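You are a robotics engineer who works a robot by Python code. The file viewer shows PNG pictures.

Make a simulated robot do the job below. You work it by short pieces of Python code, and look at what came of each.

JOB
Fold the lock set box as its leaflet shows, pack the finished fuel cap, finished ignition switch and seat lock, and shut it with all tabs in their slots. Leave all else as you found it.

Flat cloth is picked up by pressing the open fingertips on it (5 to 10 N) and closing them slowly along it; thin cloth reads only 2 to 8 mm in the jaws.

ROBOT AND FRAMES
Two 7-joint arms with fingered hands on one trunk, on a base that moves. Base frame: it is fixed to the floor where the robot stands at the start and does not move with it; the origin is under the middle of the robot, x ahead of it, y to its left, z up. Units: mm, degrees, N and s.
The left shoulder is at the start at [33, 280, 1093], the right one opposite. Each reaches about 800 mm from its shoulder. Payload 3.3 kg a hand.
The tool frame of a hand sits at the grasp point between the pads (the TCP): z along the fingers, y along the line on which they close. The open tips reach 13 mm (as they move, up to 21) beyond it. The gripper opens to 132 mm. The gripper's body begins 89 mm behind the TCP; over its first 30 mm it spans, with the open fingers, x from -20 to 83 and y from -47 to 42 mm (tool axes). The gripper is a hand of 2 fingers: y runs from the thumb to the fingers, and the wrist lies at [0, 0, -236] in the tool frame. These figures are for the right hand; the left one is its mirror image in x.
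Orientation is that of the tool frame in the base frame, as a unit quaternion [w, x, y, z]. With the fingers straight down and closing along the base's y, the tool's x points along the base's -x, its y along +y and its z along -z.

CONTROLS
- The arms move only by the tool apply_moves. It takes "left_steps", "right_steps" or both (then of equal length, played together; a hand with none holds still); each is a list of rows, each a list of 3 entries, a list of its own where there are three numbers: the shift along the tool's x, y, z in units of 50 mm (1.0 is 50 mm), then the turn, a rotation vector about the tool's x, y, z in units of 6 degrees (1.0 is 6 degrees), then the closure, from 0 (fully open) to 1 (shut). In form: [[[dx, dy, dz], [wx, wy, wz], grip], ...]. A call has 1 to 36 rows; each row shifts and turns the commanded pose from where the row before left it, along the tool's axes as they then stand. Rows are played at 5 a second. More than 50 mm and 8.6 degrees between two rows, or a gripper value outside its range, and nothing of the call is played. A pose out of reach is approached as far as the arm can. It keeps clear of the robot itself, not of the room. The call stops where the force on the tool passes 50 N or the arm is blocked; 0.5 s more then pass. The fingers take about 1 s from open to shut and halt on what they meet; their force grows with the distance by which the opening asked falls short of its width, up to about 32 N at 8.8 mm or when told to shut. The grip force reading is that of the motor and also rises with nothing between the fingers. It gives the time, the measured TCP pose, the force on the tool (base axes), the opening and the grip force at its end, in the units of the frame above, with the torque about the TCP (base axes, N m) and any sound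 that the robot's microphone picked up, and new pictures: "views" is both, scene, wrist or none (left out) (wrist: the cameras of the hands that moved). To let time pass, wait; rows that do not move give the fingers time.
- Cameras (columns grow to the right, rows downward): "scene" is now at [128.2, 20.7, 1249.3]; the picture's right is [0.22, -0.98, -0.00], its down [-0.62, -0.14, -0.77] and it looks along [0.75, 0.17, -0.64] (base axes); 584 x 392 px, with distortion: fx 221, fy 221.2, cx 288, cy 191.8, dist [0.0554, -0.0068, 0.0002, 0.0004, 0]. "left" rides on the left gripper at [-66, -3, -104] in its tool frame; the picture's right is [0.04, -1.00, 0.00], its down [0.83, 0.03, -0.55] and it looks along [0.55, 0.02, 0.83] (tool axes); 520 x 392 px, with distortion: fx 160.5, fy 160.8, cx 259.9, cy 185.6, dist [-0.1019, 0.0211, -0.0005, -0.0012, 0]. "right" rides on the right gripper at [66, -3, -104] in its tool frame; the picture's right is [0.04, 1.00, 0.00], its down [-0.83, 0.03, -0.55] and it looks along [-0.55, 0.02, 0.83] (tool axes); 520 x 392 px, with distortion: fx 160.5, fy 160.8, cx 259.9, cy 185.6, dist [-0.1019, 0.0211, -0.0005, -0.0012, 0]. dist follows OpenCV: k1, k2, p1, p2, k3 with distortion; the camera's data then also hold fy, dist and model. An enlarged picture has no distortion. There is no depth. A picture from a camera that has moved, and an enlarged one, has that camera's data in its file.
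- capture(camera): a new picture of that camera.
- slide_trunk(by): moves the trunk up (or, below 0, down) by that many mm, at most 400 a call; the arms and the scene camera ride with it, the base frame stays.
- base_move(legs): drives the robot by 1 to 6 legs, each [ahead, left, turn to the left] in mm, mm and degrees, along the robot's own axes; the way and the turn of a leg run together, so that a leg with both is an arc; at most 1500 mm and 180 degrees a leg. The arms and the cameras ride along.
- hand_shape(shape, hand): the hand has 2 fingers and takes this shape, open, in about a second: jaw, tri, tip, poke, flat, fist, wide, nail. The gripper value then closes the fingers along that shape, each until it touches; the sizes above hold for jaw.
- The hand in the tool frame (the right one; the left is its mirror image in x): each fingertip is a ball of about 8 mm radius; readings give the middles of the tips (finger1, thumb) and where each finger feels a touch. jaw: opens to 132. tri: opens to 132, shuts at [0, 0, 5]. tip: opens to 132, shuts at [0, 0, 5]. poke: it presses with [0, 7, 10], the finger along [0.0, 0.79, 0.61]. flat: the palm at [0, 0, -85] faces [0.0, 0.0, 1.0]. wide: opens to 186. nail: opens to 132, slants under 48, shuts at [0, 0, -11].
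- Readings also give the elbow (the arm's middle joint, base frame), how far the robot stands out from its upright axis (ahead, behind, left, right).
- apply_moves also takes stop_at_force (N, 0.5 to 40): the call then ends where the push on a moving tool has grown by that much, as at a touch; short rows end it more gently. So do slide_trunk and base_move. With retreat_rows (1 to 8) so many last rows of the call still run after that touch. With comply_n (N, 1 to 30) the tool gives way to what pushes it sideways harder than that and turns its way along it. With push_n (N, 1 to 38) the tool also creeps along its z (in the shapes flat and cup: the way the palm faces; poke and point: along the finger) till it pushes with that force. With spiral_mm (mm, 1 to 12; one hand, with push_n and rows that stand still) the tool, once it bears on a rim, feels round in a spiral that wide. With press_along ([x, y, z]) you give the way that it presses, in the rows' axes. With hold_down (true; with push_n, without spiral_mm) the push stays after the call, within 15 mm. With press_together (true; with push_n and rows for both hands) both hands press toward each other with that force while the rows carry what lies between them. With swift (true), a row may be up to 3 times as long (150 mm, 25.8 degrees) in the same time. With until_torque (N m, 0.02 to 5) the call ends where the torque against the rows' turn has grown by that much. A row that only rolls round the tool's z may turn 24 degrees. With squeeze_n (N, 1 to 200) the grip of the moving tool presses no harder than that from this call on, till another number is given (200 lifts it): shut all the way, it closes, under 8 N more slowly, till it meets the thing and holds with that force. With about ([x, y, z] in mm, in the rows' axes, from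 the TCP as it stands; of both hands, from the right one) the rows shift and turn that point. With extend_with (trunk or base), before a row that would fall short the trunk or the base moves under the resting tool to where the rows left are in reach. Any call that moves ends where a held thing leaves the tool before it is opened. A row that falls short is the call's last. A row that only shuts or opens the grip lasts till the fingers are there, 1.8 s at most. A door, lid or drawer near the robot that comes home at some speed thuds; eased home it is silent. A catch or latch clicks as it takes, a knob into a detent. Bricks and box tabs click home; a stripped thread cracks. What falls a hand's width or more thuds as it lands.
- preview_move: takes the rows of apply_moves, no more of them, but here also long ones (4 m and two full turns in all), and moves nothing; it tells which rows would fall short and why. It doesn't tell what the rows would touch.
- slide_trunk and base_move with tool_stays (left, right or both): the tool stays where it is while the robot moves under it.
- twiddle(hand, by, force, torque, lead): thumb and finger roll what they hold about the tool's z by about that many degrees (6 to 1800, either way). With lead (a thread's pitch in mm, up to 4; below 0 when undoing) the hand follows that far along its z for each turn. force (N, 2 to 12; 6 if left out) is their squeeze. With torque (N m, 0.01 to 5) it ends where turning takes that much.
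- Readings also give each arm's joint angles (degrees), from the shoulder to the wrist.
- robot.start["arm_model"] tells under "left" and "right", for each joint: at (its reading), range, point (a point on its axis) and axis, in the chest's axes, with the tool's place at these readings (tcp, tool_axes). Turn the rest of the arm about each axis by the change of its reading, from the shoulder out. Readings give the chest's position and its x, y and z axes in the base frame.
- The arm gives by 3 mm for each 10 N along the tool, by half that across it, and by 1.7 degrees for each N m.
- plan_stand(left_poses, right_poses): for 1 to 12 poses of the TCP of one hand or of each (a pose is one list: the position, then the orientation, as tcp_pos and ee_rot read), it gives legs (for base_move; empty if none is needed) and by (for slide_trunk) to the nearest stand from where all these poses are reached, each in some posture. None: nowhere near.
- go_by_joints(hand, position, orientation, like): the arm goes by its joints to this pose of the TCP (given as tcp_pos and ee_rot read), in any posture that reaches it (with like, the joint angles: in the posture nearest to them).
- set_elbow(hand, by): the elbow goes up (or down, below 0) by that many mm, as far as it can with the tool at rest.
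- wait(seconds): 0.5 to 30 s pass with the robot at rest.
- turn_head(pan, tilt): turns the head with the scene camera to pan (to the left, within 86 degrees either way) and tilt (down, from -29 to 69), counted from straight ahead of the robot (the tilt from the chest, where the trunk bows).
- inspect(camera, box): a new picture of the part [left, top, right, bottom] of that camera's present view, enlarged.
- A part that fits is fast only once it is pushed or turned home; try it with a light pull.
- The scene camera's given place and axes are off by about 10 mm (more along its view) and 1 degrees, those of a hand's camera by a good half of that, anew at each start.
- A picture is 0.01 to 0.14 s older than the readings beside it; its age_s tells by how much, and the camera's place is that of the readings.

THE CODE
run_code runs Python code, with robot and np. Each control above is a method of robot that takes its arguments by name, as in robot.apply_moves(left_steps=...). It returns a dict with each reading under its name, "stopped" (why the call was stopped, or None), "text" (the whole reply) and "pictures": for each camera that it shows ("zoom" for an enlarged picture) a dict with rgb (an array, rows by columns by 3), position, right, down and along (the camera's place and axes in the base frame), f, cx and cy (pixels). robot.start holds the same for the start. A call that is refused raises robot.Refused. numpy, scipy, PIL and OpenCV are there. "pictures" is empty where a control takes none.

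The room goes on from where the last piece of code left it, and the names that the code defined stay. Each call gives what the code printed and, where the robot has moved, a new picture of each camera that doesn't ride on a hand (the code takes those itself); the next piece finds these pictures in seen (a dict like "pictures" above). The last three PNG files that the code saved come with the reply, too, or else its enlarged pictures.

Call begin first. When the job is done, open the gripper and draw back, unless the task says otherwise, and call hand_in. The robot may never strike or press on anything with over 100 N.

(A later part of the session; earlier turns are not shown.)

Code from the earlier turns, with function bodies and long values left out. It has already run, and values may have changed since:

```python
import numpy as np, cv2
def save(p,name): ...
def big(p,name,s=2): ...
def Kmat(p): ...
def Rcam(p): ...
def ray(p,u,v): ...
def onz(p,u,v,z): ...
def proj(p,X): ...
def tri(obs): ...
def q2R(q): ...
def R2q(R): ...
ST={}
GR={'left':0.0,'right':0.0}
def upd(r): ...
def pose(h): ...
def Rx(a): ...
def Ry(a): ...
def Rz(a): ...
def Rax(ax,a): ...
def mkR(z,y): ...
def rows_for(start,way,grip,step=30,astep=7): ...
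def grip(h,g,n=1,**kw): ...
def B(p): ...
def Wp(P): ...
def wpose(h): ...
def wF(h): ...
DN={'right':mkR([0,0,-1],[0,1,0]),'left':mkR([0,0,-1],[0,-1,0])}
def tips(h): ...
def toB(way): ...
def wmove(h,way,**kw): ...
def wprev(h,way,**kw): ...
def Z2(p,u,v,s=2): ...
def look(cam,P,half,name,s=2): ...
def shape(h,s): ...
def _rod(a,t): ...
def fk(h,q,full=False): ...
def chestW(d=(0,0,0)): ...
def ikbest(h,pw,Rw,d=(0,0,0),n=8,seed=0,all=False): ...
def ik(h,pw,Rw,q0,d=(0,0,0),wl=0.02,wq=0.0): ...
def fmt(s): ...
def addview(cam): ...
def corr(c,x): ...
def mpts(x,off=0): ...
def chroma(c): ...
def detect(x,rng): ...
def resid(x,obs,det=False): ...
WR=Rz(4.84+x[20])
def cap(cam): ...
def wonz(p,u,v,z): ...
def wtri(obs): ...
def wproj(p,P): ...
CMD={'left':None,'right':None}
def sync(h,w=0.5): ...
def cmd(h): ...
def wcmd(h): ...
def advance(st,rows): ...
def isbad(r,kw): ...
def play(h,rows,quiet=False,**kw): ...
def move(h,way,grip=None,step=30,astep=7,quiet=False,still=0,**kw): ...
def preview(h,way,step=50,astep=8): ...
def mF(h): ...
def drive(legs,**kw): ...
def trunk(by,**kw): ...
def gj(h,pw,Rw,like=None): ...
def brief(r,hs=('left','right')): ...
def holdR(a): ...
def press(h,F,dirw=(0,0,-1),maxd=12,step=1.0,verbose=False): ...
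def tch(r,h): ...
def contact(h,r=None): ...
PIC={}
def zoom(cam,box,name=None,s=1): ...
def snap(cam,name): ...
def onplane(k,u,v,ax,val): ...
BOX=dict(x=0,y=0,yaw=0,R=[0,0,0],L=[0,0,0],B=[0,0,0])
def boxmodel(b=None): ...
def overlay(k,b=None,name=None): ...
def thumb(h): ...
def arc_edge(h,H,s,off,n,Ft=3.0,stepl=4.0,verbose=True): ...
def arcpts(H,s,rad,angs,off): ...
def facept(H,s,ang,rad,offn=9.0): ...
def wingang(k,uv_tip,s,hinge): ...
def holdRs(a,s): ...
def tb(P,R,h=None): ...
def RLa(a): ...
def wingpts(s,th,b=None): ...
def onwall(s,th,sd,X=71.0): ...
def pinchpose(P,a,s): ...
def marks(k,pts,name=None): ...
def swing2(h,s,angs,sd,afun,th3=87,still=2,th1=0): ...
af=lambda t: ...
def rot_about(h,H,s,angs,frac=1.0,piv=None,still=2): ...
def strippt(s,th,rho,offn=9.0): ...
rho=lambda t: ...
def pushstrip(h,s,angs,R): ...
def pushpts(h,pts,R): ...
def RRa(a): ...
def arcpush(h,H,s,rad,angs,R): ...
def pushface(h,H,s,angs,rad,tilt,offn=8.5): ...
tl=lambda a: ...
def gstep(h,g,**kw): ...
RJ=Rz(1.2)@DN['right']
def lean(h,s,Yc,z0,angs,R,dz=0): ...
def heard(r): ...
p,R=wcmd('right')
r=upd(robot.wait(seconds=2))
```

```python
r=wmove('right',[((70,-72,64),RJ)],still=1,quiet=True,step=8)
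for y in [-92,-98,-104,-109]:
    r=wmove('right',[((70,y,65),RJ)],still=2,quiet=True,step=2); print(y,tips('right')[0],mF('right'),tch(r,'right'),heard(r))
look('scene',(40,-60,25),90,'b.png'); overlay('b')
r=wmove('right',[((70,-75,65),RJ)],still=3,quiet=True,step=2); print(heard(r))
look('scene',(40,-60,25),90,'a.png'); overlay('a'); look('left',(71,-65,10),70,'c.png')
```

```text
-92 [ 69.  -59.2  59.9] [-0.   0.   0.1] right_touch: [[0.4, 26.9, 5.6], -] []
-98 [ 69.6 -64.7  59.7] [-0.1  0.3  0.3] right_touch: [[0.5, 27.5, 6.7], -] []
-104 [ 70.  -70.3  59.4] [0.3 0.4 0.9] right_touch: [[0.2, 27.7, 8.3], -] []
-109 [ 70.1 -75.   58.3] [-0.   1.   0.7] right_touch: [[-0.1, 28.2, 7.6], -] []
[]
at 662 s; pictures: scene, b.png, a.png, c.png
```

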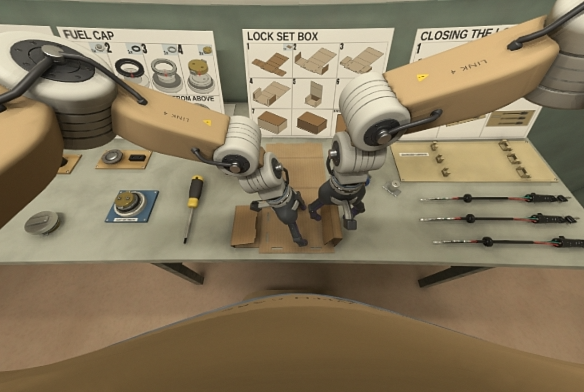

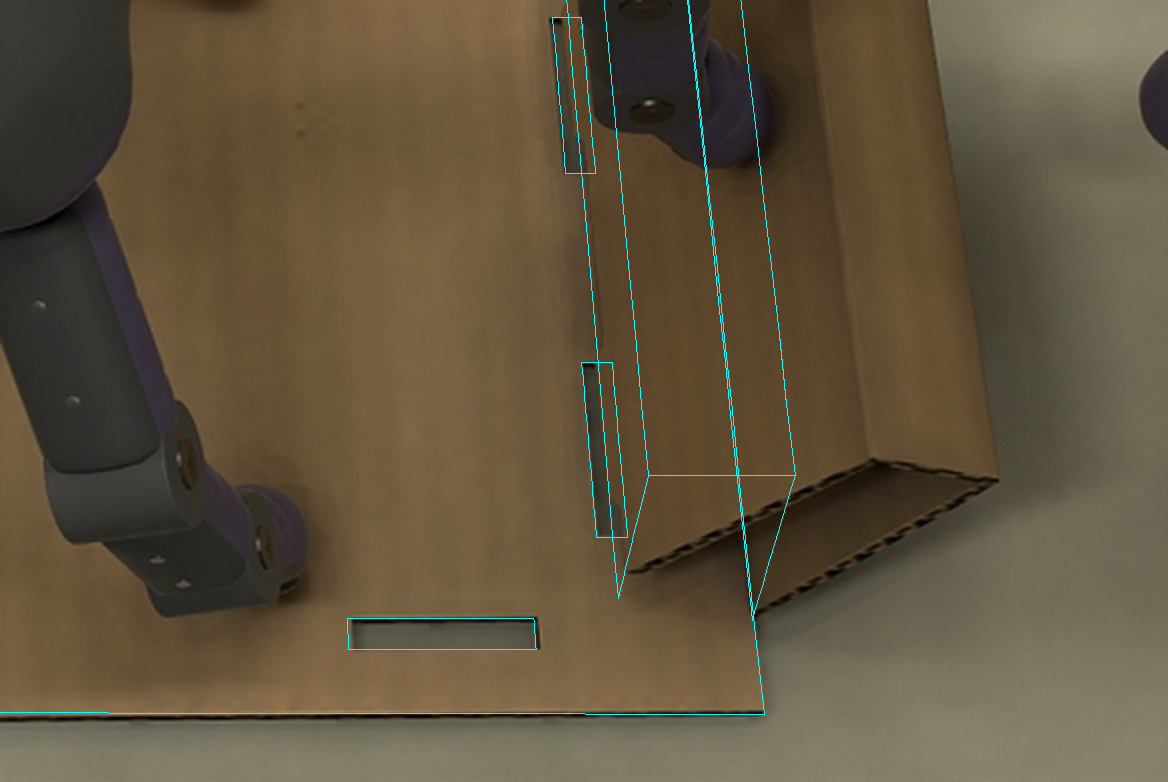

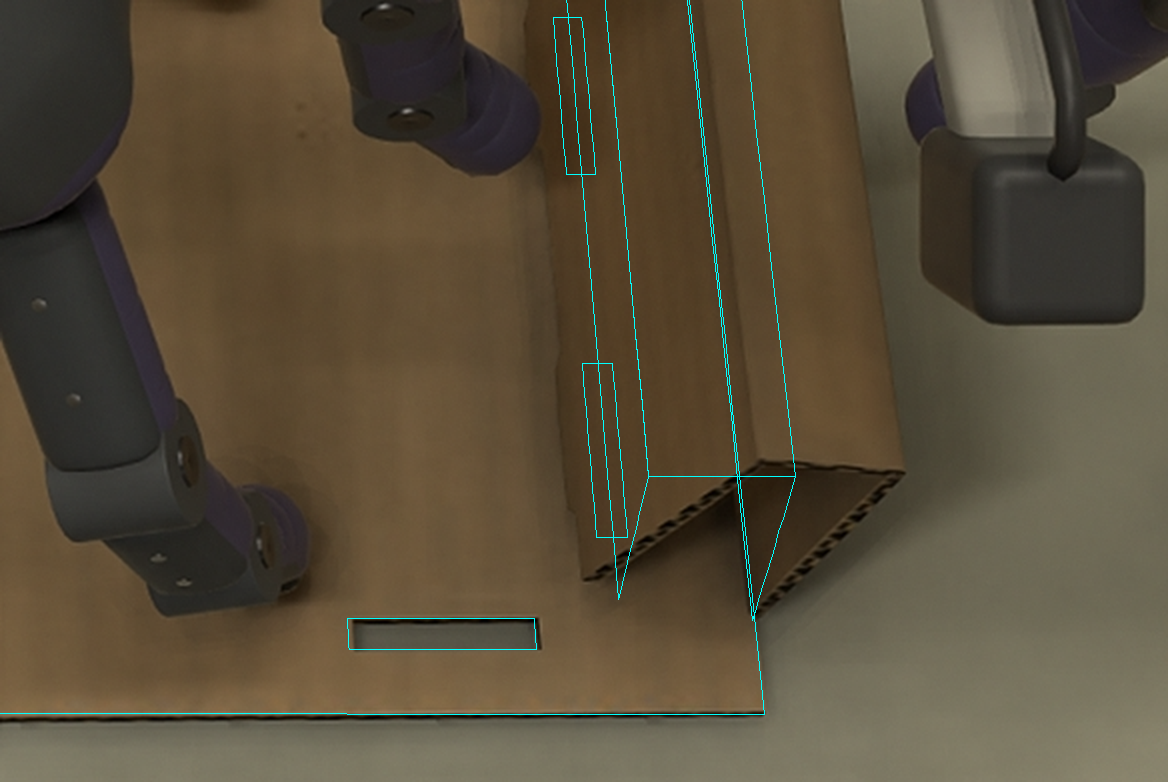

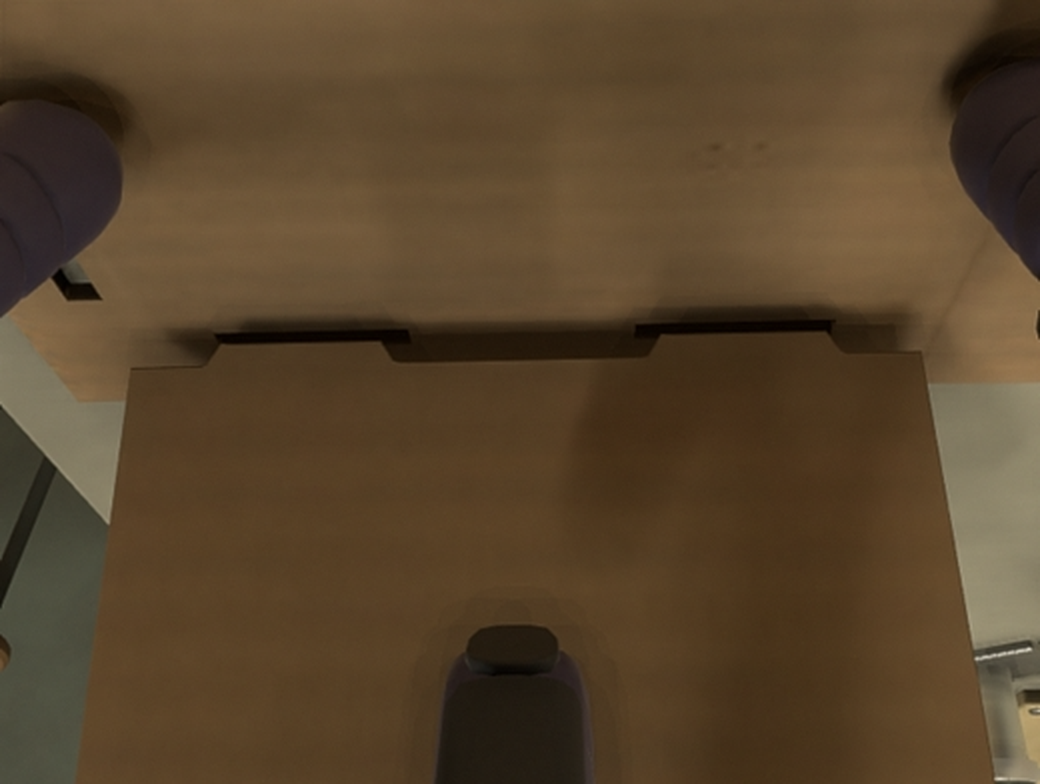

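```python
def play(h,rows,quiet=False,**kw):
    r=None
    for i in range(0,len(rows),36):
        ch=rows[i:i+36]; r=upd(robot.apply_moves(**{h+'_steps':ch},**kw)); GR[h]=ch[-1][2]
        if r.get('stopped'): CMD['left']=CMD['right']=None
        elif isbad(r,kw): CMD[h]=None
        elif CMD[h] is not None: CMD[h]=advance(CMD[h],ch)
        if r.get('stopped') or 'out of reach' in r['text']: break
    if not quiet or r.get('stopped') or 'out of reach' in r['text']: brief(r,(h,))
    elif heard(r): print('  >>',heard(r))
    return r
def ensure(h,F=18):
    if WR.T@np.array(ST[h+'_force'])@[0,0,1]<F*0.6: press(h,F,step=1.5)
def jmove(h,P,R,step=2,still=2):
    o='left' if h=='right' else 'right'
    for k in range(3):
        r=wmove(h,[(P,R)],still=still,step=step,quiet=True); ensure(o)
        if not r.get('stopped'): break
    print(P,'w',r[h+'_width'],'gf',r[h+'_grip_force'],*tips(h),'F',mF(h),'hold',mF(o),tch(r,h)); return r
RJ=DN['right']
r=jmove('right',(70,-80,43),RJ,step=6)
r=gstep('right',0.72); ensure('left')
r=jmove('right',(70,-84,43),RJ)
for g in [0.8,0.85,0.89]:
    r=gstep('right',g); ensure('left')
look('scene',(40,-70,25),90,'a.png'); BOX['R']=[77,92,100]; overlay('a'); look('left',(71,-65,10),70,'c.png')
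```

```text
(70, -80, 43) w 52.8 gf 0.0 [ 69.4 -45.2  38.5] [  69.6 -116.1   39.3] F [-0.1  0.1 -0.7] hold [-0.3  4.1 18.9] 
0.72 w 37.3 gf 0.1 [ 68.9 -53.4  38.8] [  69.4 -106.5   38.2] F [ 0.  -0.1 -0. ] hold [-0.2  4.  18.6] 
(70, -84, 43) w 37.4 gf 0.1 [ 69.7 -57.4  37.7] [  70.2 -110.5   37.1] F [ 0.   0.4 -0.4] hold [-0.2  4.1 18.7] right_touch: [[0.1, 19.1, 7.6], -]
R t 667.6 W [ 70.5 -85.1  42.1] z [-0.0, 0.0, -1.0] y [-0.0, 1.0, 0.0] F [-0.1  0.6  0.1] w 27.9 gf 0.0 J [92, 7, -114, 103, -66, -4, 96] tips [ 70.8 -62.5  36.7] [  70.8 -106.7   37.3]
   > left_touch: [[-5.2, 50.8, 14.6], [-5.3, -56.1, 12.2]]
   > stopped in row 3 (right hand): the held thing left the tool; the commanded pose is now the measured one
0.8 w 27.9 gf 0.0 [ 70.8 -62.5  36.7] [  70.8 -106.7   37.3] F [-0.1  0.6  0.1] hold [-0.2  3.8 18.6] 
L t 672.6 W [71.  -7.4 16. ] z [-0.02, -0.39, -0.92] y [-1.0, -0.01, 0.02] F [-2.1  3.1 17.8] w 84.2 gf 0.1 J [87, 1, -120, 91, -37, -2, -2] tips [21.  -9.4 13.2] [121.4  -9.5  10. ]
   > left_touch: [[-5.3, 52.7, 13.7], [-5.4, -56.6, 11.6]]
0.85 w 19.1 gf 2.4 [ 71.  -70.4  39.2] [ 70.5 -99.3  40. ] F [0.  0.6 0.2] hold [-2.5  2.9 17.2] right_touch: [[-0.6, 7.2, 3.3], [-0.3, -7.7, 2.2]]
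0.89 w 17.2 gf 12.1 [ 70.2 -71.3  38.2] [ 71.  -98.8  39.6] F [0.2 0.7 0.1] hold [-2.7  3.  17.2] right_touch: [[0.9, 7.3, 2.6], [-0.2, -7.5, 1.9]]
at 675 s; pictures: scene, a.png, c.png
```

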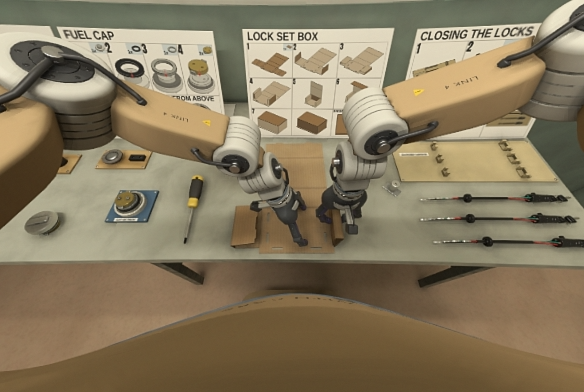

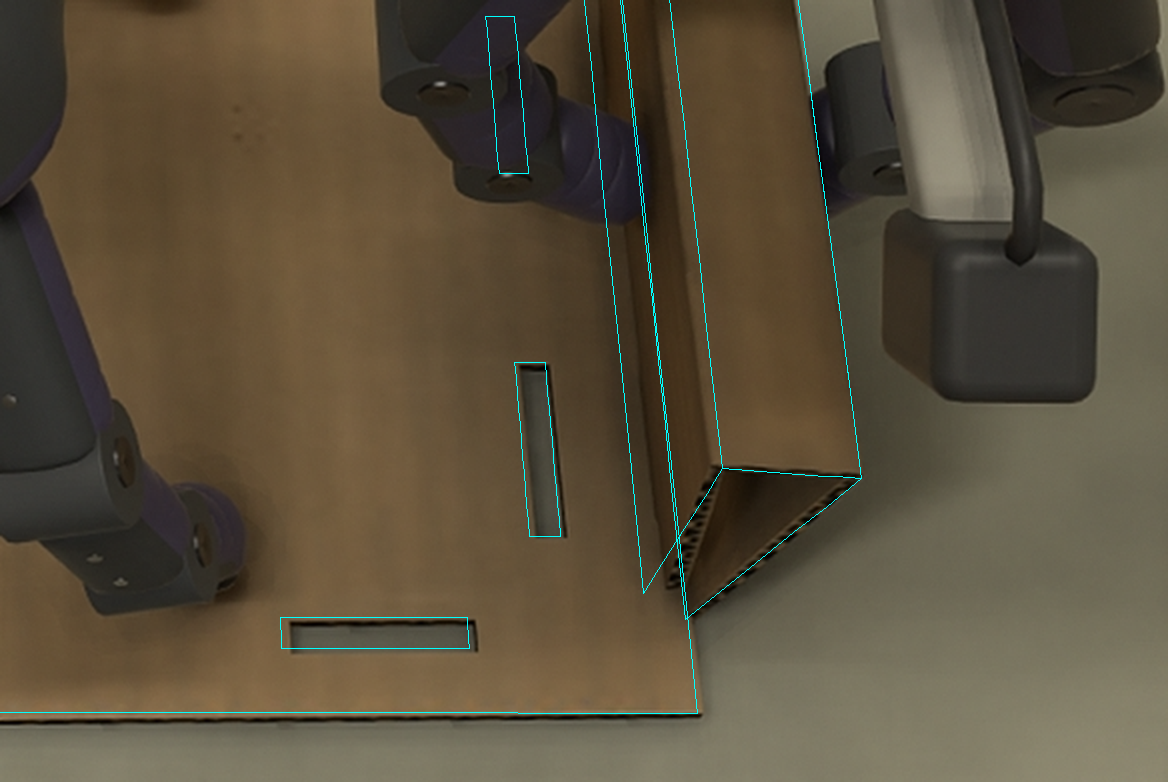

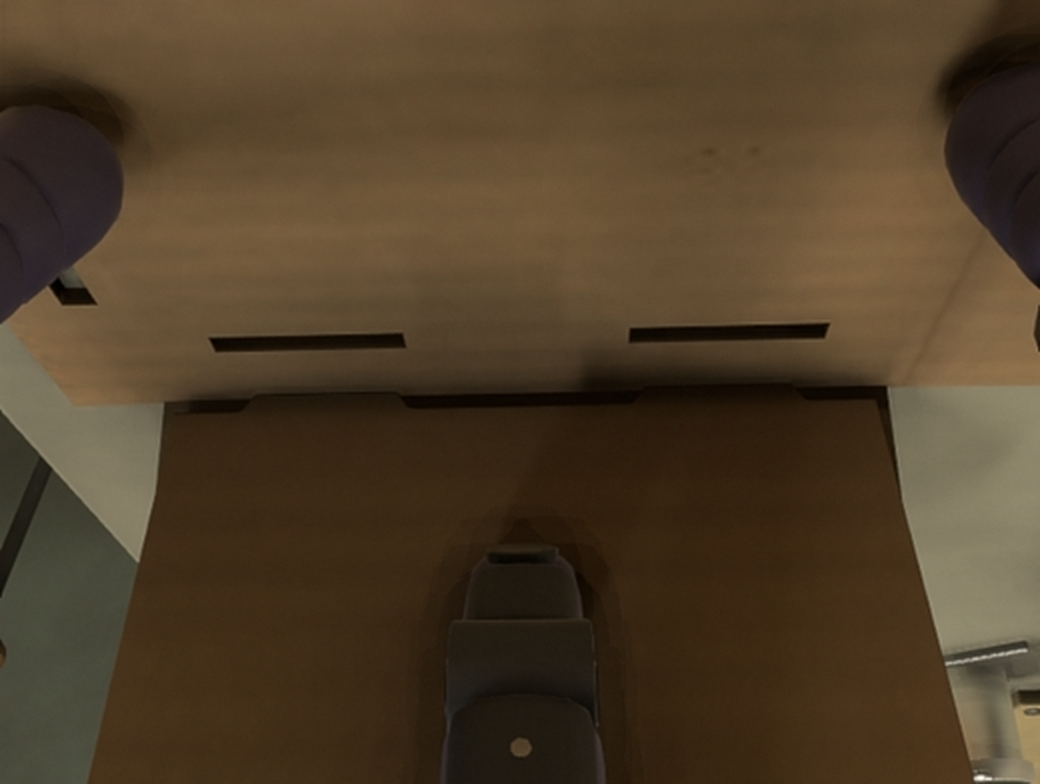

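```python
BOX.update(y=10.4,x=-2.3)
r=gstep('right',0.855); ensure('left')
for y,z in [(-78,43),(-71,43),(-65,42),(-60,41)]:
    r=jmove('right',(70,y,z),RJ,still=1)
for y,z in [(-57,40.5),(-55,40),(-53,39.5),(-51,39)]:
    if tips('right')[1][1]>-74.5: break
    r=jmove('right',(70,y,z),RJ,still=2)
r=upd(robot.wait(seconds=8))
look('scene',(40,-60,25),90,'a.png'); BOX['R']=[118,79,116]; overlay('a')
```

```text
0.855 w 19.4 gf 0.1 [ 70.1 -68.6  38.2] [ 70.1 -99.4  38.5] F [-0.3  0.3  0.5] hold [-2.9  2.9 17.8] right_touch: [[0.2, 9.0, 3.6], [0.0, -7.8, 1.7]]
(70, -78, 43) w 19.3 gf 0.0 [ 69.3 -65.   39.7] [ 69.3 -94.7  39.8] F [ 0.   0.1 -0.4] hold [-3.  3. 17.] right_touch: [[0.6, 8.0, 3.9], [0.0, -7.4, 2.7]]
(70, -71, 43) w 18.0 gf 3.9 [ 70.4 -56.8  41.1] [ 70.3 -88.5  41. ] F [ 0.   0.1 -0.4] hold [-3.  3. 17.] right_touch: [[-0.1, 7.8, 2.6], [0.1, -9.9, 3.8]]
R t 681.3 W [ 70.6 -66.   42.8] z [-0.0, 0.0, -1.0] y [-0.0, 1.0, 0.0] F [-0.2 -1.3  0.4] w 18.7 gf 0.1 J [92, 4, -113, 100, -67, -3, 97] tips [ 71.4 -49.7  37.4] [ 69.8 -84.5  37.5]
   > left_touch: [[-4.9, 51.2, 15.2], [-5.1, -57.9, 12.8]]
   > right_touch: [-, [-0.4, -11.7, 6.6]]
   > stopped in row 5 (right hand): the held thing left the tool; the commanded pose is now the measured one
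L t 687.5 W [72.6 -7.9 15.5] z [-0.02, -0.39, -0.92] y [-1.0, -0.01, 0.02] F [-0.1  4.9 19.3] w 84.2 gf 0.1 J [87, 1, -120, 91, -37, -2, -2] tips [ 22.6 -10.4  11.7] [122.3 -10.2   9.3]
   > left_touch: [[-5.8, 53.2, 13.7], [-4.5, -56.4, 11.8]]
   > right_touch: [-, [-0.1, -10.7, 7.1]]
(70, -65, 42) w 20.6 gf 0.3 [ 69.9 -48.4  36.5] [ 69.3 -84.1  37. ] F [-0.1 -1.1  0.5] hold [-0.8  5.  19.5] right_touch: [-, [0.1, -11.1, 5.8]]
(70, -60, 41) w 18.9 gf 0.0 [ 69.7 -42.3  35.8] [ 70.  -77.3  36. ] F [-0.1 -1.1  0.5] hold [-0.8  5.  19.5] right_touch: [-, [0.5, -12.1, 8.2]]
(70, -57, 40.5) w 18.9 gf 0.0 [ 69.  -40.5  35.7] [ 69.1 -76.5  35.5] F [ 1.  -2.3  1. ] hold [-0.9  4.9 18.6] right_touch: [-, [0.6, -13.0, 8.5]]
(70, -55, 40) w 18.9 gf 0.1 [ 70.  -37.5  36.4] [ 70.1 -73.5  36.2] F [ 0.1 -3.3  1.4] hold [-0.5  5.5 20.2] right_touch: [[-0.4, 13.1, -0.2], [0.1, -12.8, 7.8]]
at 700 s; pictures: scene, a.png
```

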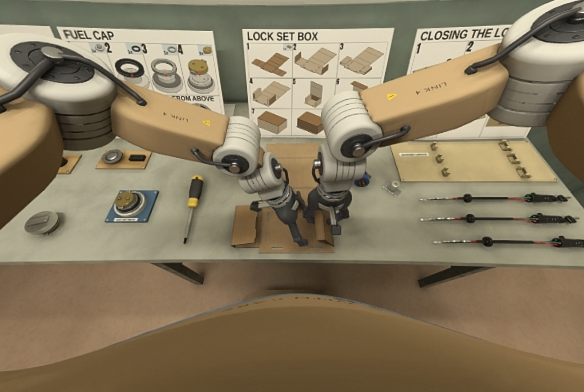

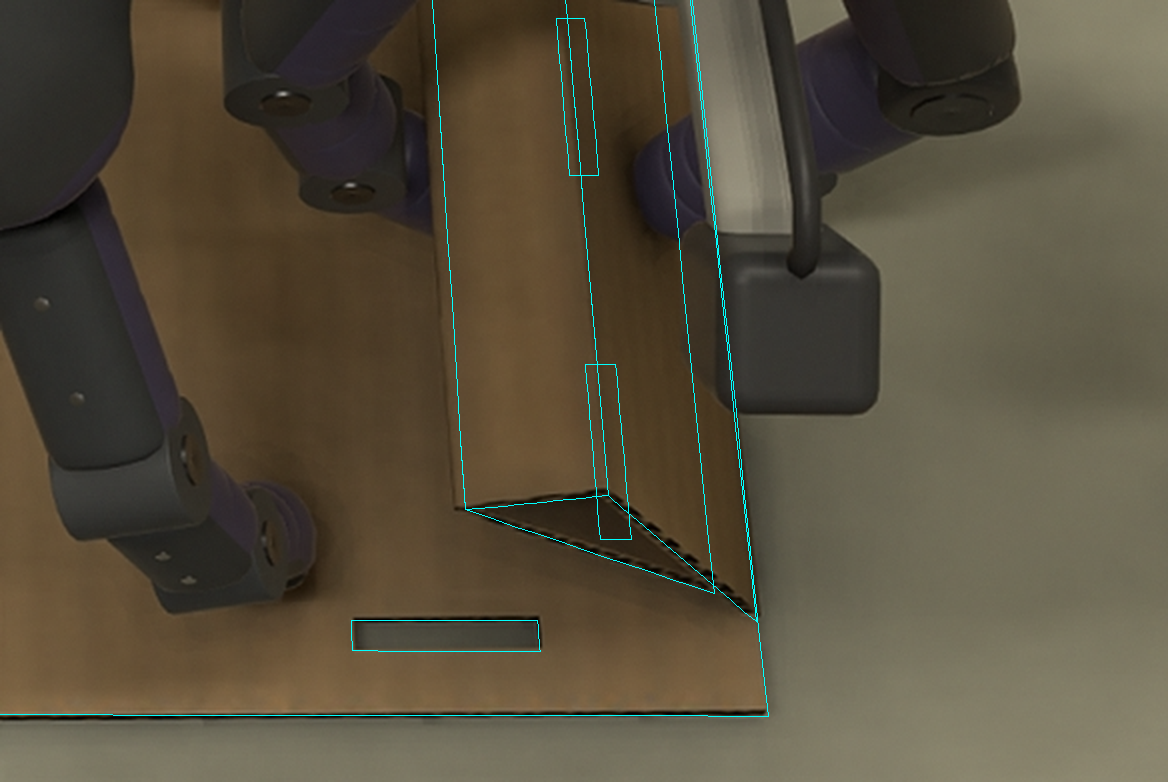

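```python
r=gstep('right',0.74); ensure('left')
r=jmove('right',(70,-68,45),RJ)
look('scene',(40,-60,25),90,'b.png'); BOX['R']=[94,82,110]; overlay('b')
r=jmove('right',(70,-72,61),RJ,step=4)
for g in [0.80,0.83]:
    r=gstep('right',g); ensure('left')
p,R=wcmd('right'); c=p+R@np.array([0,-12,5.])
for a in [4,8,12]:
    Rn=Rx(a)@R; r=jmove('right',c-Rn@np.array([0,-12,5.]),Rn)
look('scene',(40,-60,25),90,'a.png'); BOX['R']=[90,90,90]; overlay('a'); look('left',(71,-65,10),70,'c.png')
```

```text
0.74 w 35.1 gf 0.0 [ 69.6 -29.8  35.8] [ 69.1 -81.5  36.6] F [ 0.2 -1.3  0.5] hold [-0.3  4.6 19.4] right_touch: [-, [-0.1, -18.7, 7.2]]
(70, -68, 45) w 34.1 gf 0.0 [ 70.1 -42.5  38.5] [ 69.8 -93.   38.8] F [ 0.  -0.1 -0.4] hold [-0.4  4.5 19.2] 
(70, -72, 61) w 34.1 gf 0.1 [ 70.7 -46.7  55.2] [ 70.4 -97.2  55.5] F [-0.3  0.5 -0.2] hold [-0.4  4.7 19.2] 
0.8 w 26.8 gf 0.0 [ 71.  -50.7  55.9] [ 70.7 -93.1  55.5] F [ 0.2 -0.1  0.1] hold [-0.2  4.1 18.8] 
0.83 w 24.6 gf 0.0 [ 71.4 -51.4  55.6] [ 70.9 -92.7  55.2] F [-0.1 -0.3 -0.3] hold [-0.1  4.6 19.3] 
[ 70.  -72.4  61.8] w 23.2 gf 0.0 [ 71.8 -52.5  57.4] [ 71.  -92.8  54.4] F [ 0.4 -0.5 -0.1] hold [-0.8  4.8 18.9] right_touch: [-, [0.1, -12.1, 4.9]]
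[ 70.  -72.8  62.6] w 22.5 gf 0.0 [ 71.9 -53.2  58.7] [ 71.2 -93.2  53. ] F [-0.5  0.   0.5] hold [-0.8  4.8 19.2] right_touch: [-, [0.2, -11.5, 5.6]]
[ 70.  -73.3  63.4] w 22.5 gf 0.0 [ 69.7 -52.4  61.9] [ 68.9 -91.8  53.4] F [ 0.3 -0.1 -0.1] hold [-0.5  4.4 19.8] right_touch: [-, [-0.4, -11.8, 5.8]]
at 710 s; pictures: scene, b.png, a.png, c.png
```

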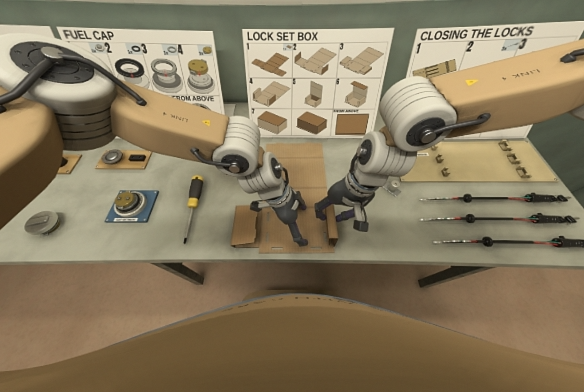

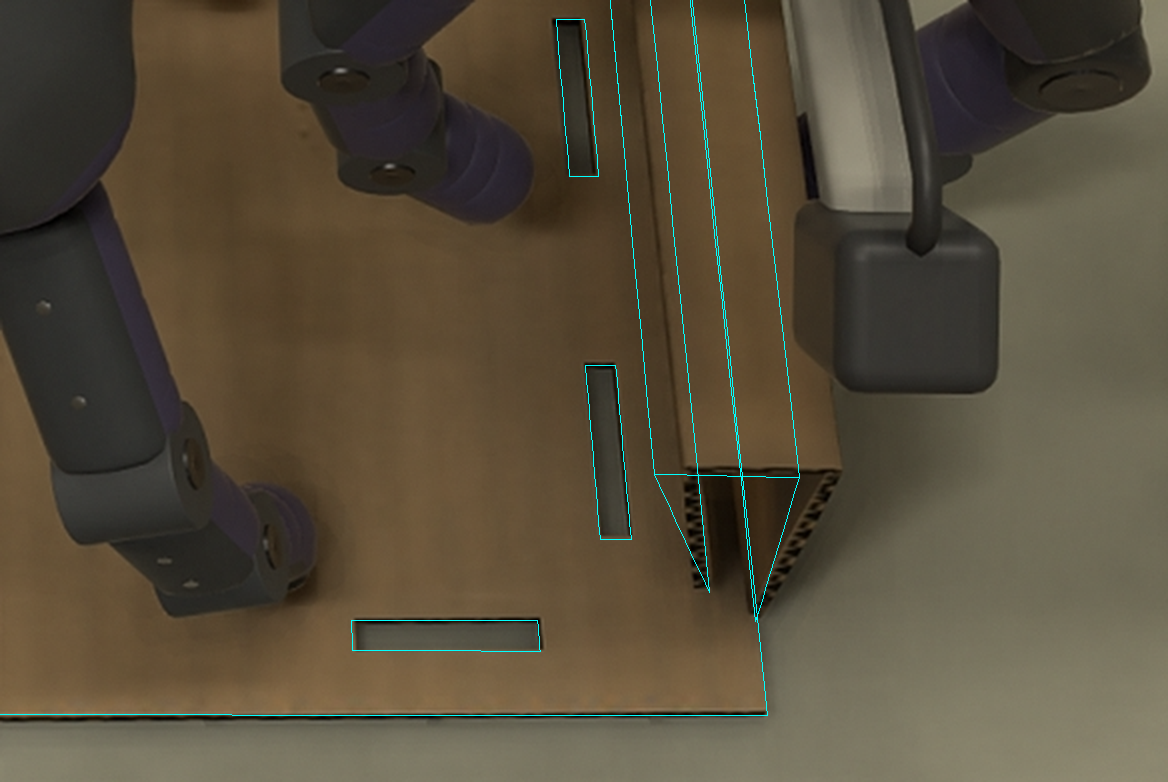

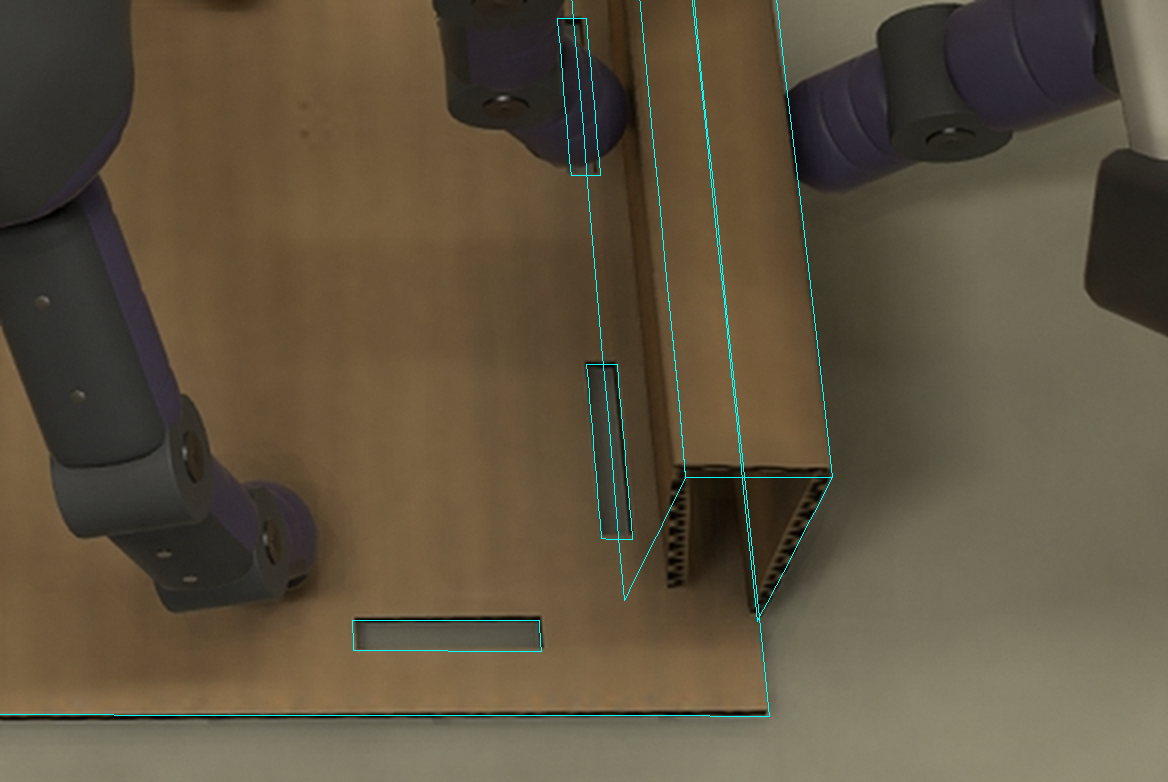

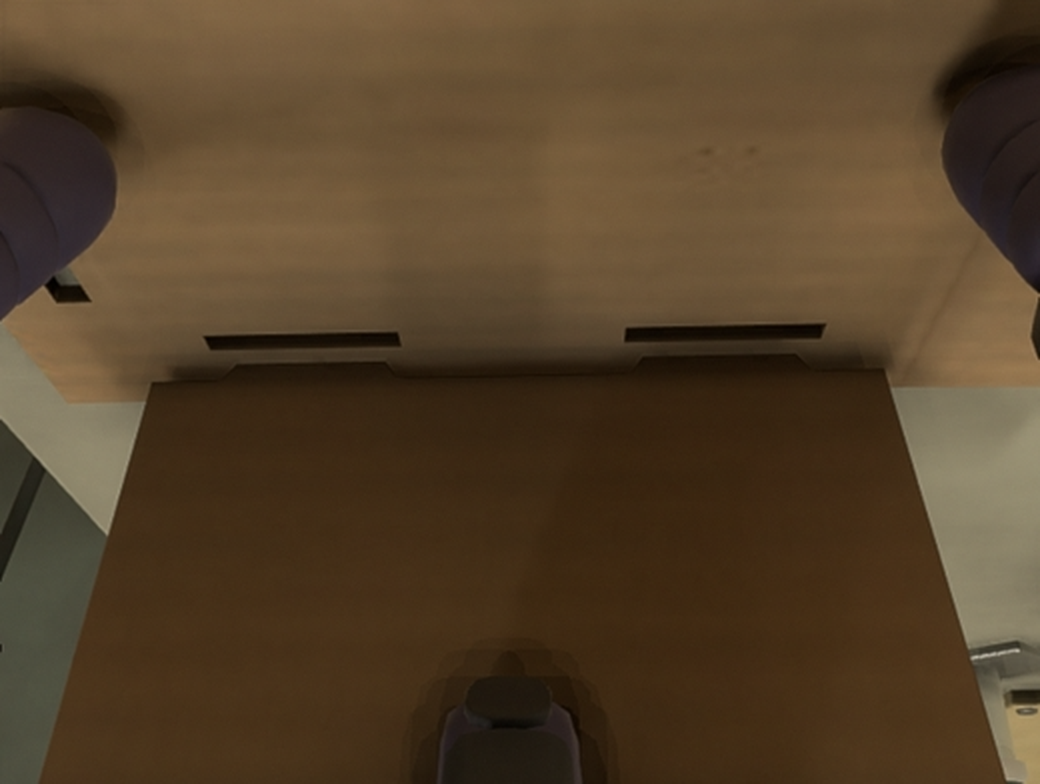

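```python
r=jmove('right',(70,-72.5,60),Rx(-3)@RJ)
for g in [0.86,0.87]:
    r=gstep('right',g); ensure('left')
    if r['right_grip_force']>2: break
p,R=wcmd('right'); c=p+R@np.array([0,-12,5.])
for a in [4,8,12]:
    Rn=Rx(a)@R; r=jmove('right',c-Rn@np.array([0,-12,5.]),Rn)
look('scene',(40,-60,25),90,'a.png'); overlay('a'); look('left',(71,-65,10),70,'c.png')
```

```text
(70, -72.5, 60) w 22.5 gf 0.0 [ 71.1 -52.5  53.6] [ 70.4 -92.9  55.6] F [ 0.5 -0.2 -0.3] hold [-0.4  3.1 19.2] right_touch: [-, [0.3, -11.9, 4.9]]
0.86 w 19.3 gf 5.1 [ 69.7 -56.8  55.2] [ 69.7 -89.1  57.2] F [ 0.1 -0.8 -0. ] hold [-0.7  3.8 19.1] right_touch: [[0.0, 9.7, 3.3], [0.7, -10.9, 4.0]]
[ 70.  -72.8  60.8] w 20.5 gf 6.6 [ 70.4 -56.   54. ] [ 70.2 -90.2  54.9] F [-1.6 -0.2  0.4] hold [-1.2  3.4 19.6] right_touch: [[0.1, 10.7, 3.7], [0.2, -10.8, 3.7]]
[ 70.  -73.2  61.7] w 19.6 gf 4.9 [ 70.3 -55.9  58.2] [ 70.  -91.4  56.1] F [ 0.1 -0.9 -0.2] hold [-0.7  3.8 19.6] right_touch: [[0.5, 11.3, 4.2], [0.2, -10.6, 5.2]]
[ 70.  -73.7  62.5] w 19.8 gf 3.6 [ 70.1 -55.   59.7] [ 71.2 -90.3  54.3] F [-0.2 -0.5 -0.2] hold [-0.8  3.5 19.5] right_touch: [[-0.1, 10.7, 3.9], [0.0, -11.9, 7.2]]
at 716 s; pictures: scene, a.png, c.png
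```

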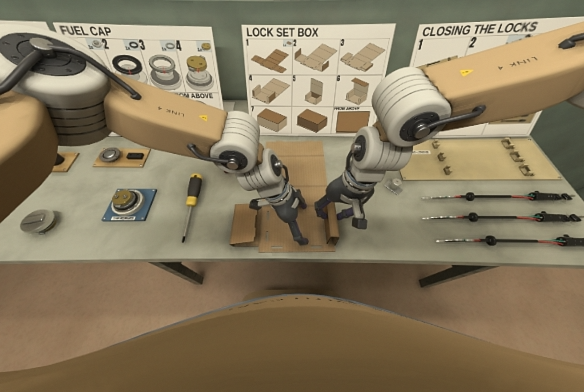

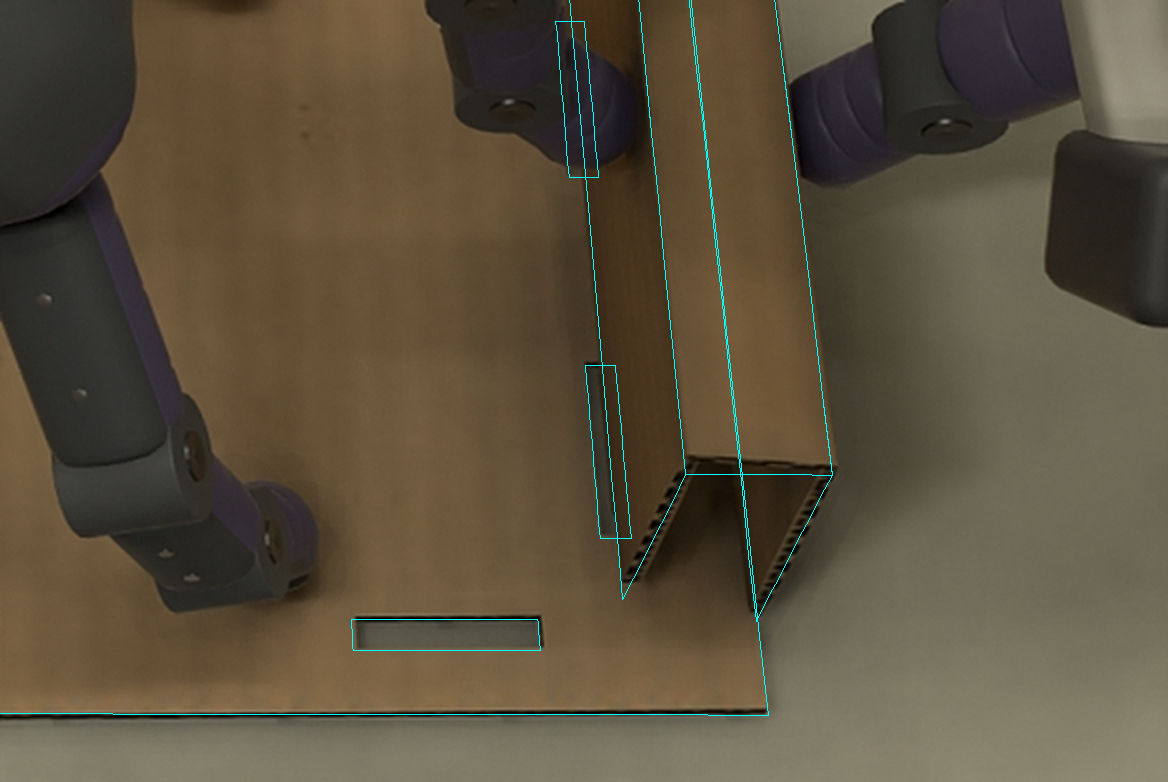

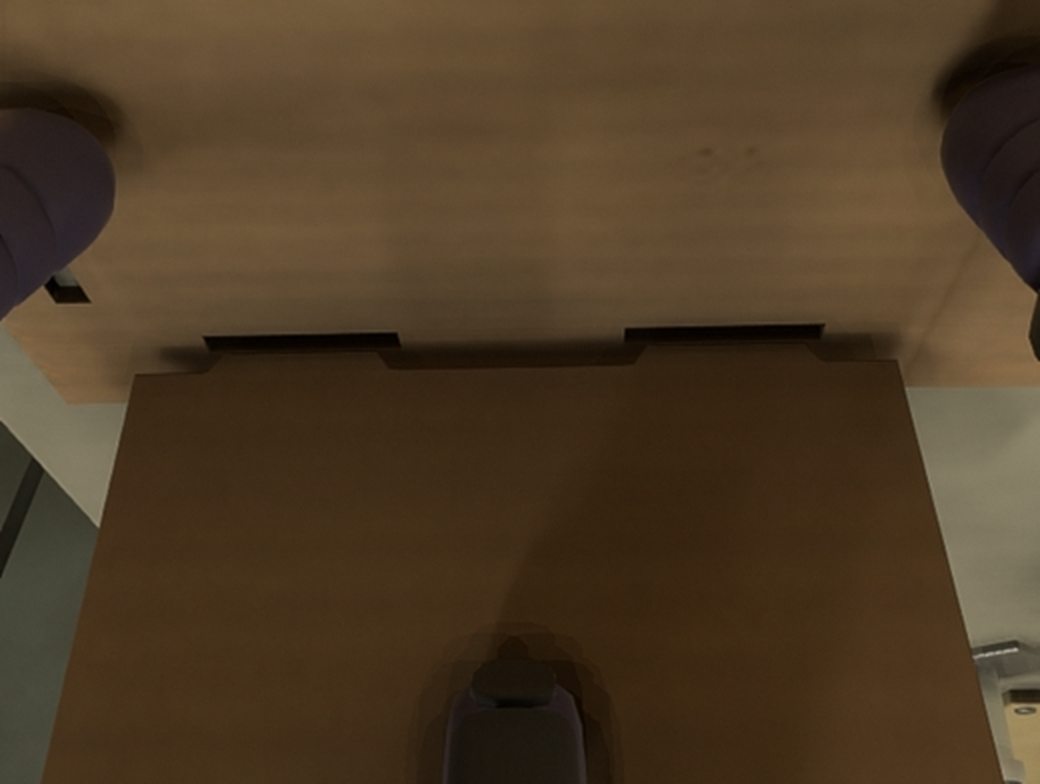

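```python
for a in [8,4,0,-4,-7]:
    Rn=Rx(a)@R; r=jmove('right',c-Rn@np.array([0,-12,5.]),Rn)
look('scene',(40,-60,25),90,'a.png'); overlay('a'); look('left',(71,-65,10),70,'c.png')
```

```text
[ 70.  -73.2  61.7] w 18.8 gf 3.4 [ 68.9 -57.   55.7] [ 69.9 -92.4  52.8] F [ 0.4 -0.5  0.1] hold [-0.5  3.5 19.3] right_touch: [[-0.2, 10.8, 4.2], [0.4, -10.8, 5.2]]
[ 70.  -72.8  60.8] w 18.1 gf 2.1 [ 70.5 -56.9  54.2] [ 70.3 -90.7  55.8] F [-0.5 -0.2  0.2] hold [-1.   3.1 19.4] right_touch: [[-0.5, 10.0, 2.4], [0.0, -11.4, 4.6]]
[ 70.  -72.5  60. ] w 18.1 gf 1.8 [ 71.6 -55.7  52.7] [ 70.6 -90.3  54.9] F [ 0.2 -0.1  1.3] hold [-0.9  2.5 19.6] right_touch: [[0.3, 9.9, 4.6], [0.1, -10.7, 5.0]]
[ 70.  -72.2  59.1] w 19.0 gf 2.3 [ 69.9 -56.1  51.3] [ 68.8 -90.4  56.1] F [ 0.5 -0.3  0.1] hold [-0.7  2.9 19.2] right_touch: [[0.1, 9.9, 3.3], [0.3, -11.5, 4.0]]
[ 70.  -72.1  58.5] w 18.1 gf 0.4 [ 69.5 -56.2  50.7] [ 68.9 -90.7  56.5] F [0.2 0.  0.9] hold [-0.1  2.1 18.4] right_touch: [[-0.1, 9.9, 5.7], [0.6, -11.0, 3.5]]
at 721 s; pictures: scene, a.png, c.png
```

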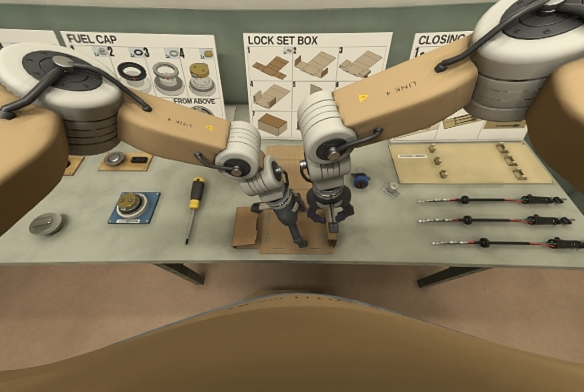

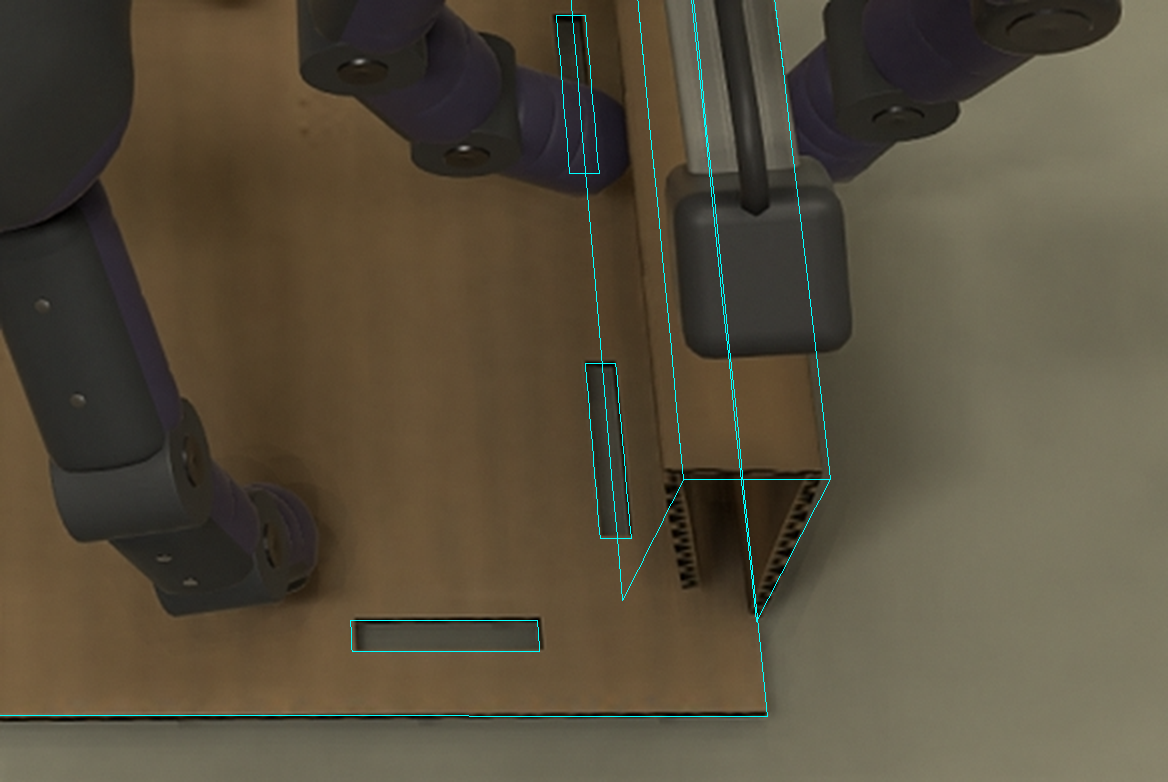

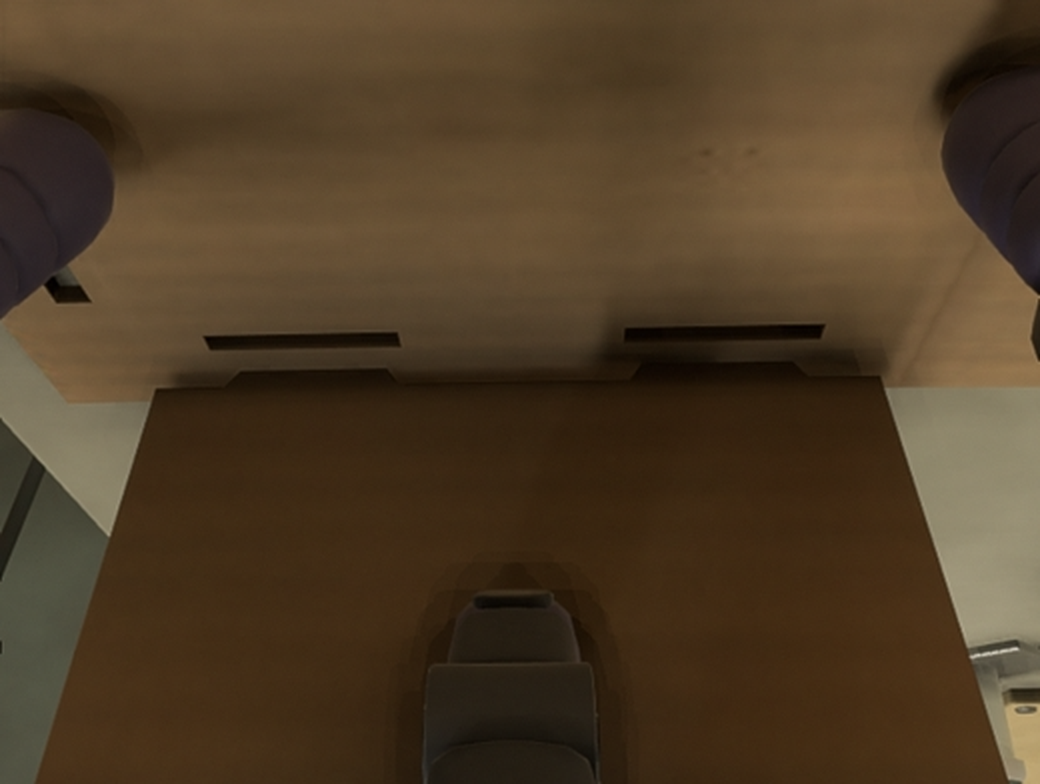

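```python
r=gstep('right',0.875); ensure('left')
for a in [0,6,12,17]:
    Rn=Rx(a)@R; r=jmove('right',c-Rn@np.array([0,-12,5.]),Rn,still=1)
look('left',(71,-65,10),70,'b.png')
r=gstep('right',0.78); ensure('left')
r=gstep('right',0.70); ensure('left')
r=upd(robot.wait(seconds=2)); print(heard(r))
look('scene',(40,-60,25),90,'a.png'); overlay('a'); look('left',(71,-65,10),70,'c.png')
```

```text
0.875 w 16.7 gf 1.6 [ 69.7 -57.4  51.2] [ 70.1 -89.1  56.5] F [ 0.1 -0.2 -0.2] hold [-0.6  2.4 19. ] right_touch: [[-0.1, 8.8, 3.9], [0.0, -10.0, 3.3]]
[ 70.  -72.5  60. ] w 17.4 gf 3.6 [ 69.5 -56.5  54. ] [ 69.9 -90.8  56.2] F [ 0.1 -0.2 -0.2] hold [-0.6  2.4 19. ] right_touch: [[0.2, 10.2, 5.0], [0.5, -10.9, 3.9]]
[ 70.  -73.   61.3] w 17.4 gf 2.0 [ 70.2 -57.5  55.2] [ 70.8 -91.8  55. ] F [ 0.1 -0.2 -0.2] hold [-0.6  2.4 19. ] right_touch: [[0.0, 11.0, 5.9], [-0.6, -11.9, 5.2]]
[ 70.  -73.7  62.5] w 17.0 gf 2.4 [ 69.2 -56.4  58.7] [ 69.8 -90.5  54.8] F [ 0.1 -0.2 -0.2] hold [-0.6  2.4 19. ] right_touch: [[1.0, 10.6, 4.4], [0.3, -11.7, 6.0]]
[ 70.  -74.3  63.4] w 17.0 gf 2.1 [ 69.3 -54.8  61. ] [ 69.8 -90.1  53.9] F [ 0.1 -0.2 -0.2] hold [-0.6  2.4 19. ] right_touch: [[0.7, 11.2, 4.3], [-0.1, -11.8, 6.8]]
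0.78 w 26.5 gf 0.0 [ 68.9 -50.1  61.7] [ 69.8 -95.   51.6] F [-0.1 -0.5  0.2] hold [-0.7  3.3 19.6] 
0.7 w 40.0 gf 0.1 [ 69.2 -45.2  63.8] [  69.7 -100.2   51.2] F [ 0.1 -0.1  0. ] hold [-0.8  3.1 19.7] 
[]
at 731 s; pictures: scene, b.png, a.png, c.png
```

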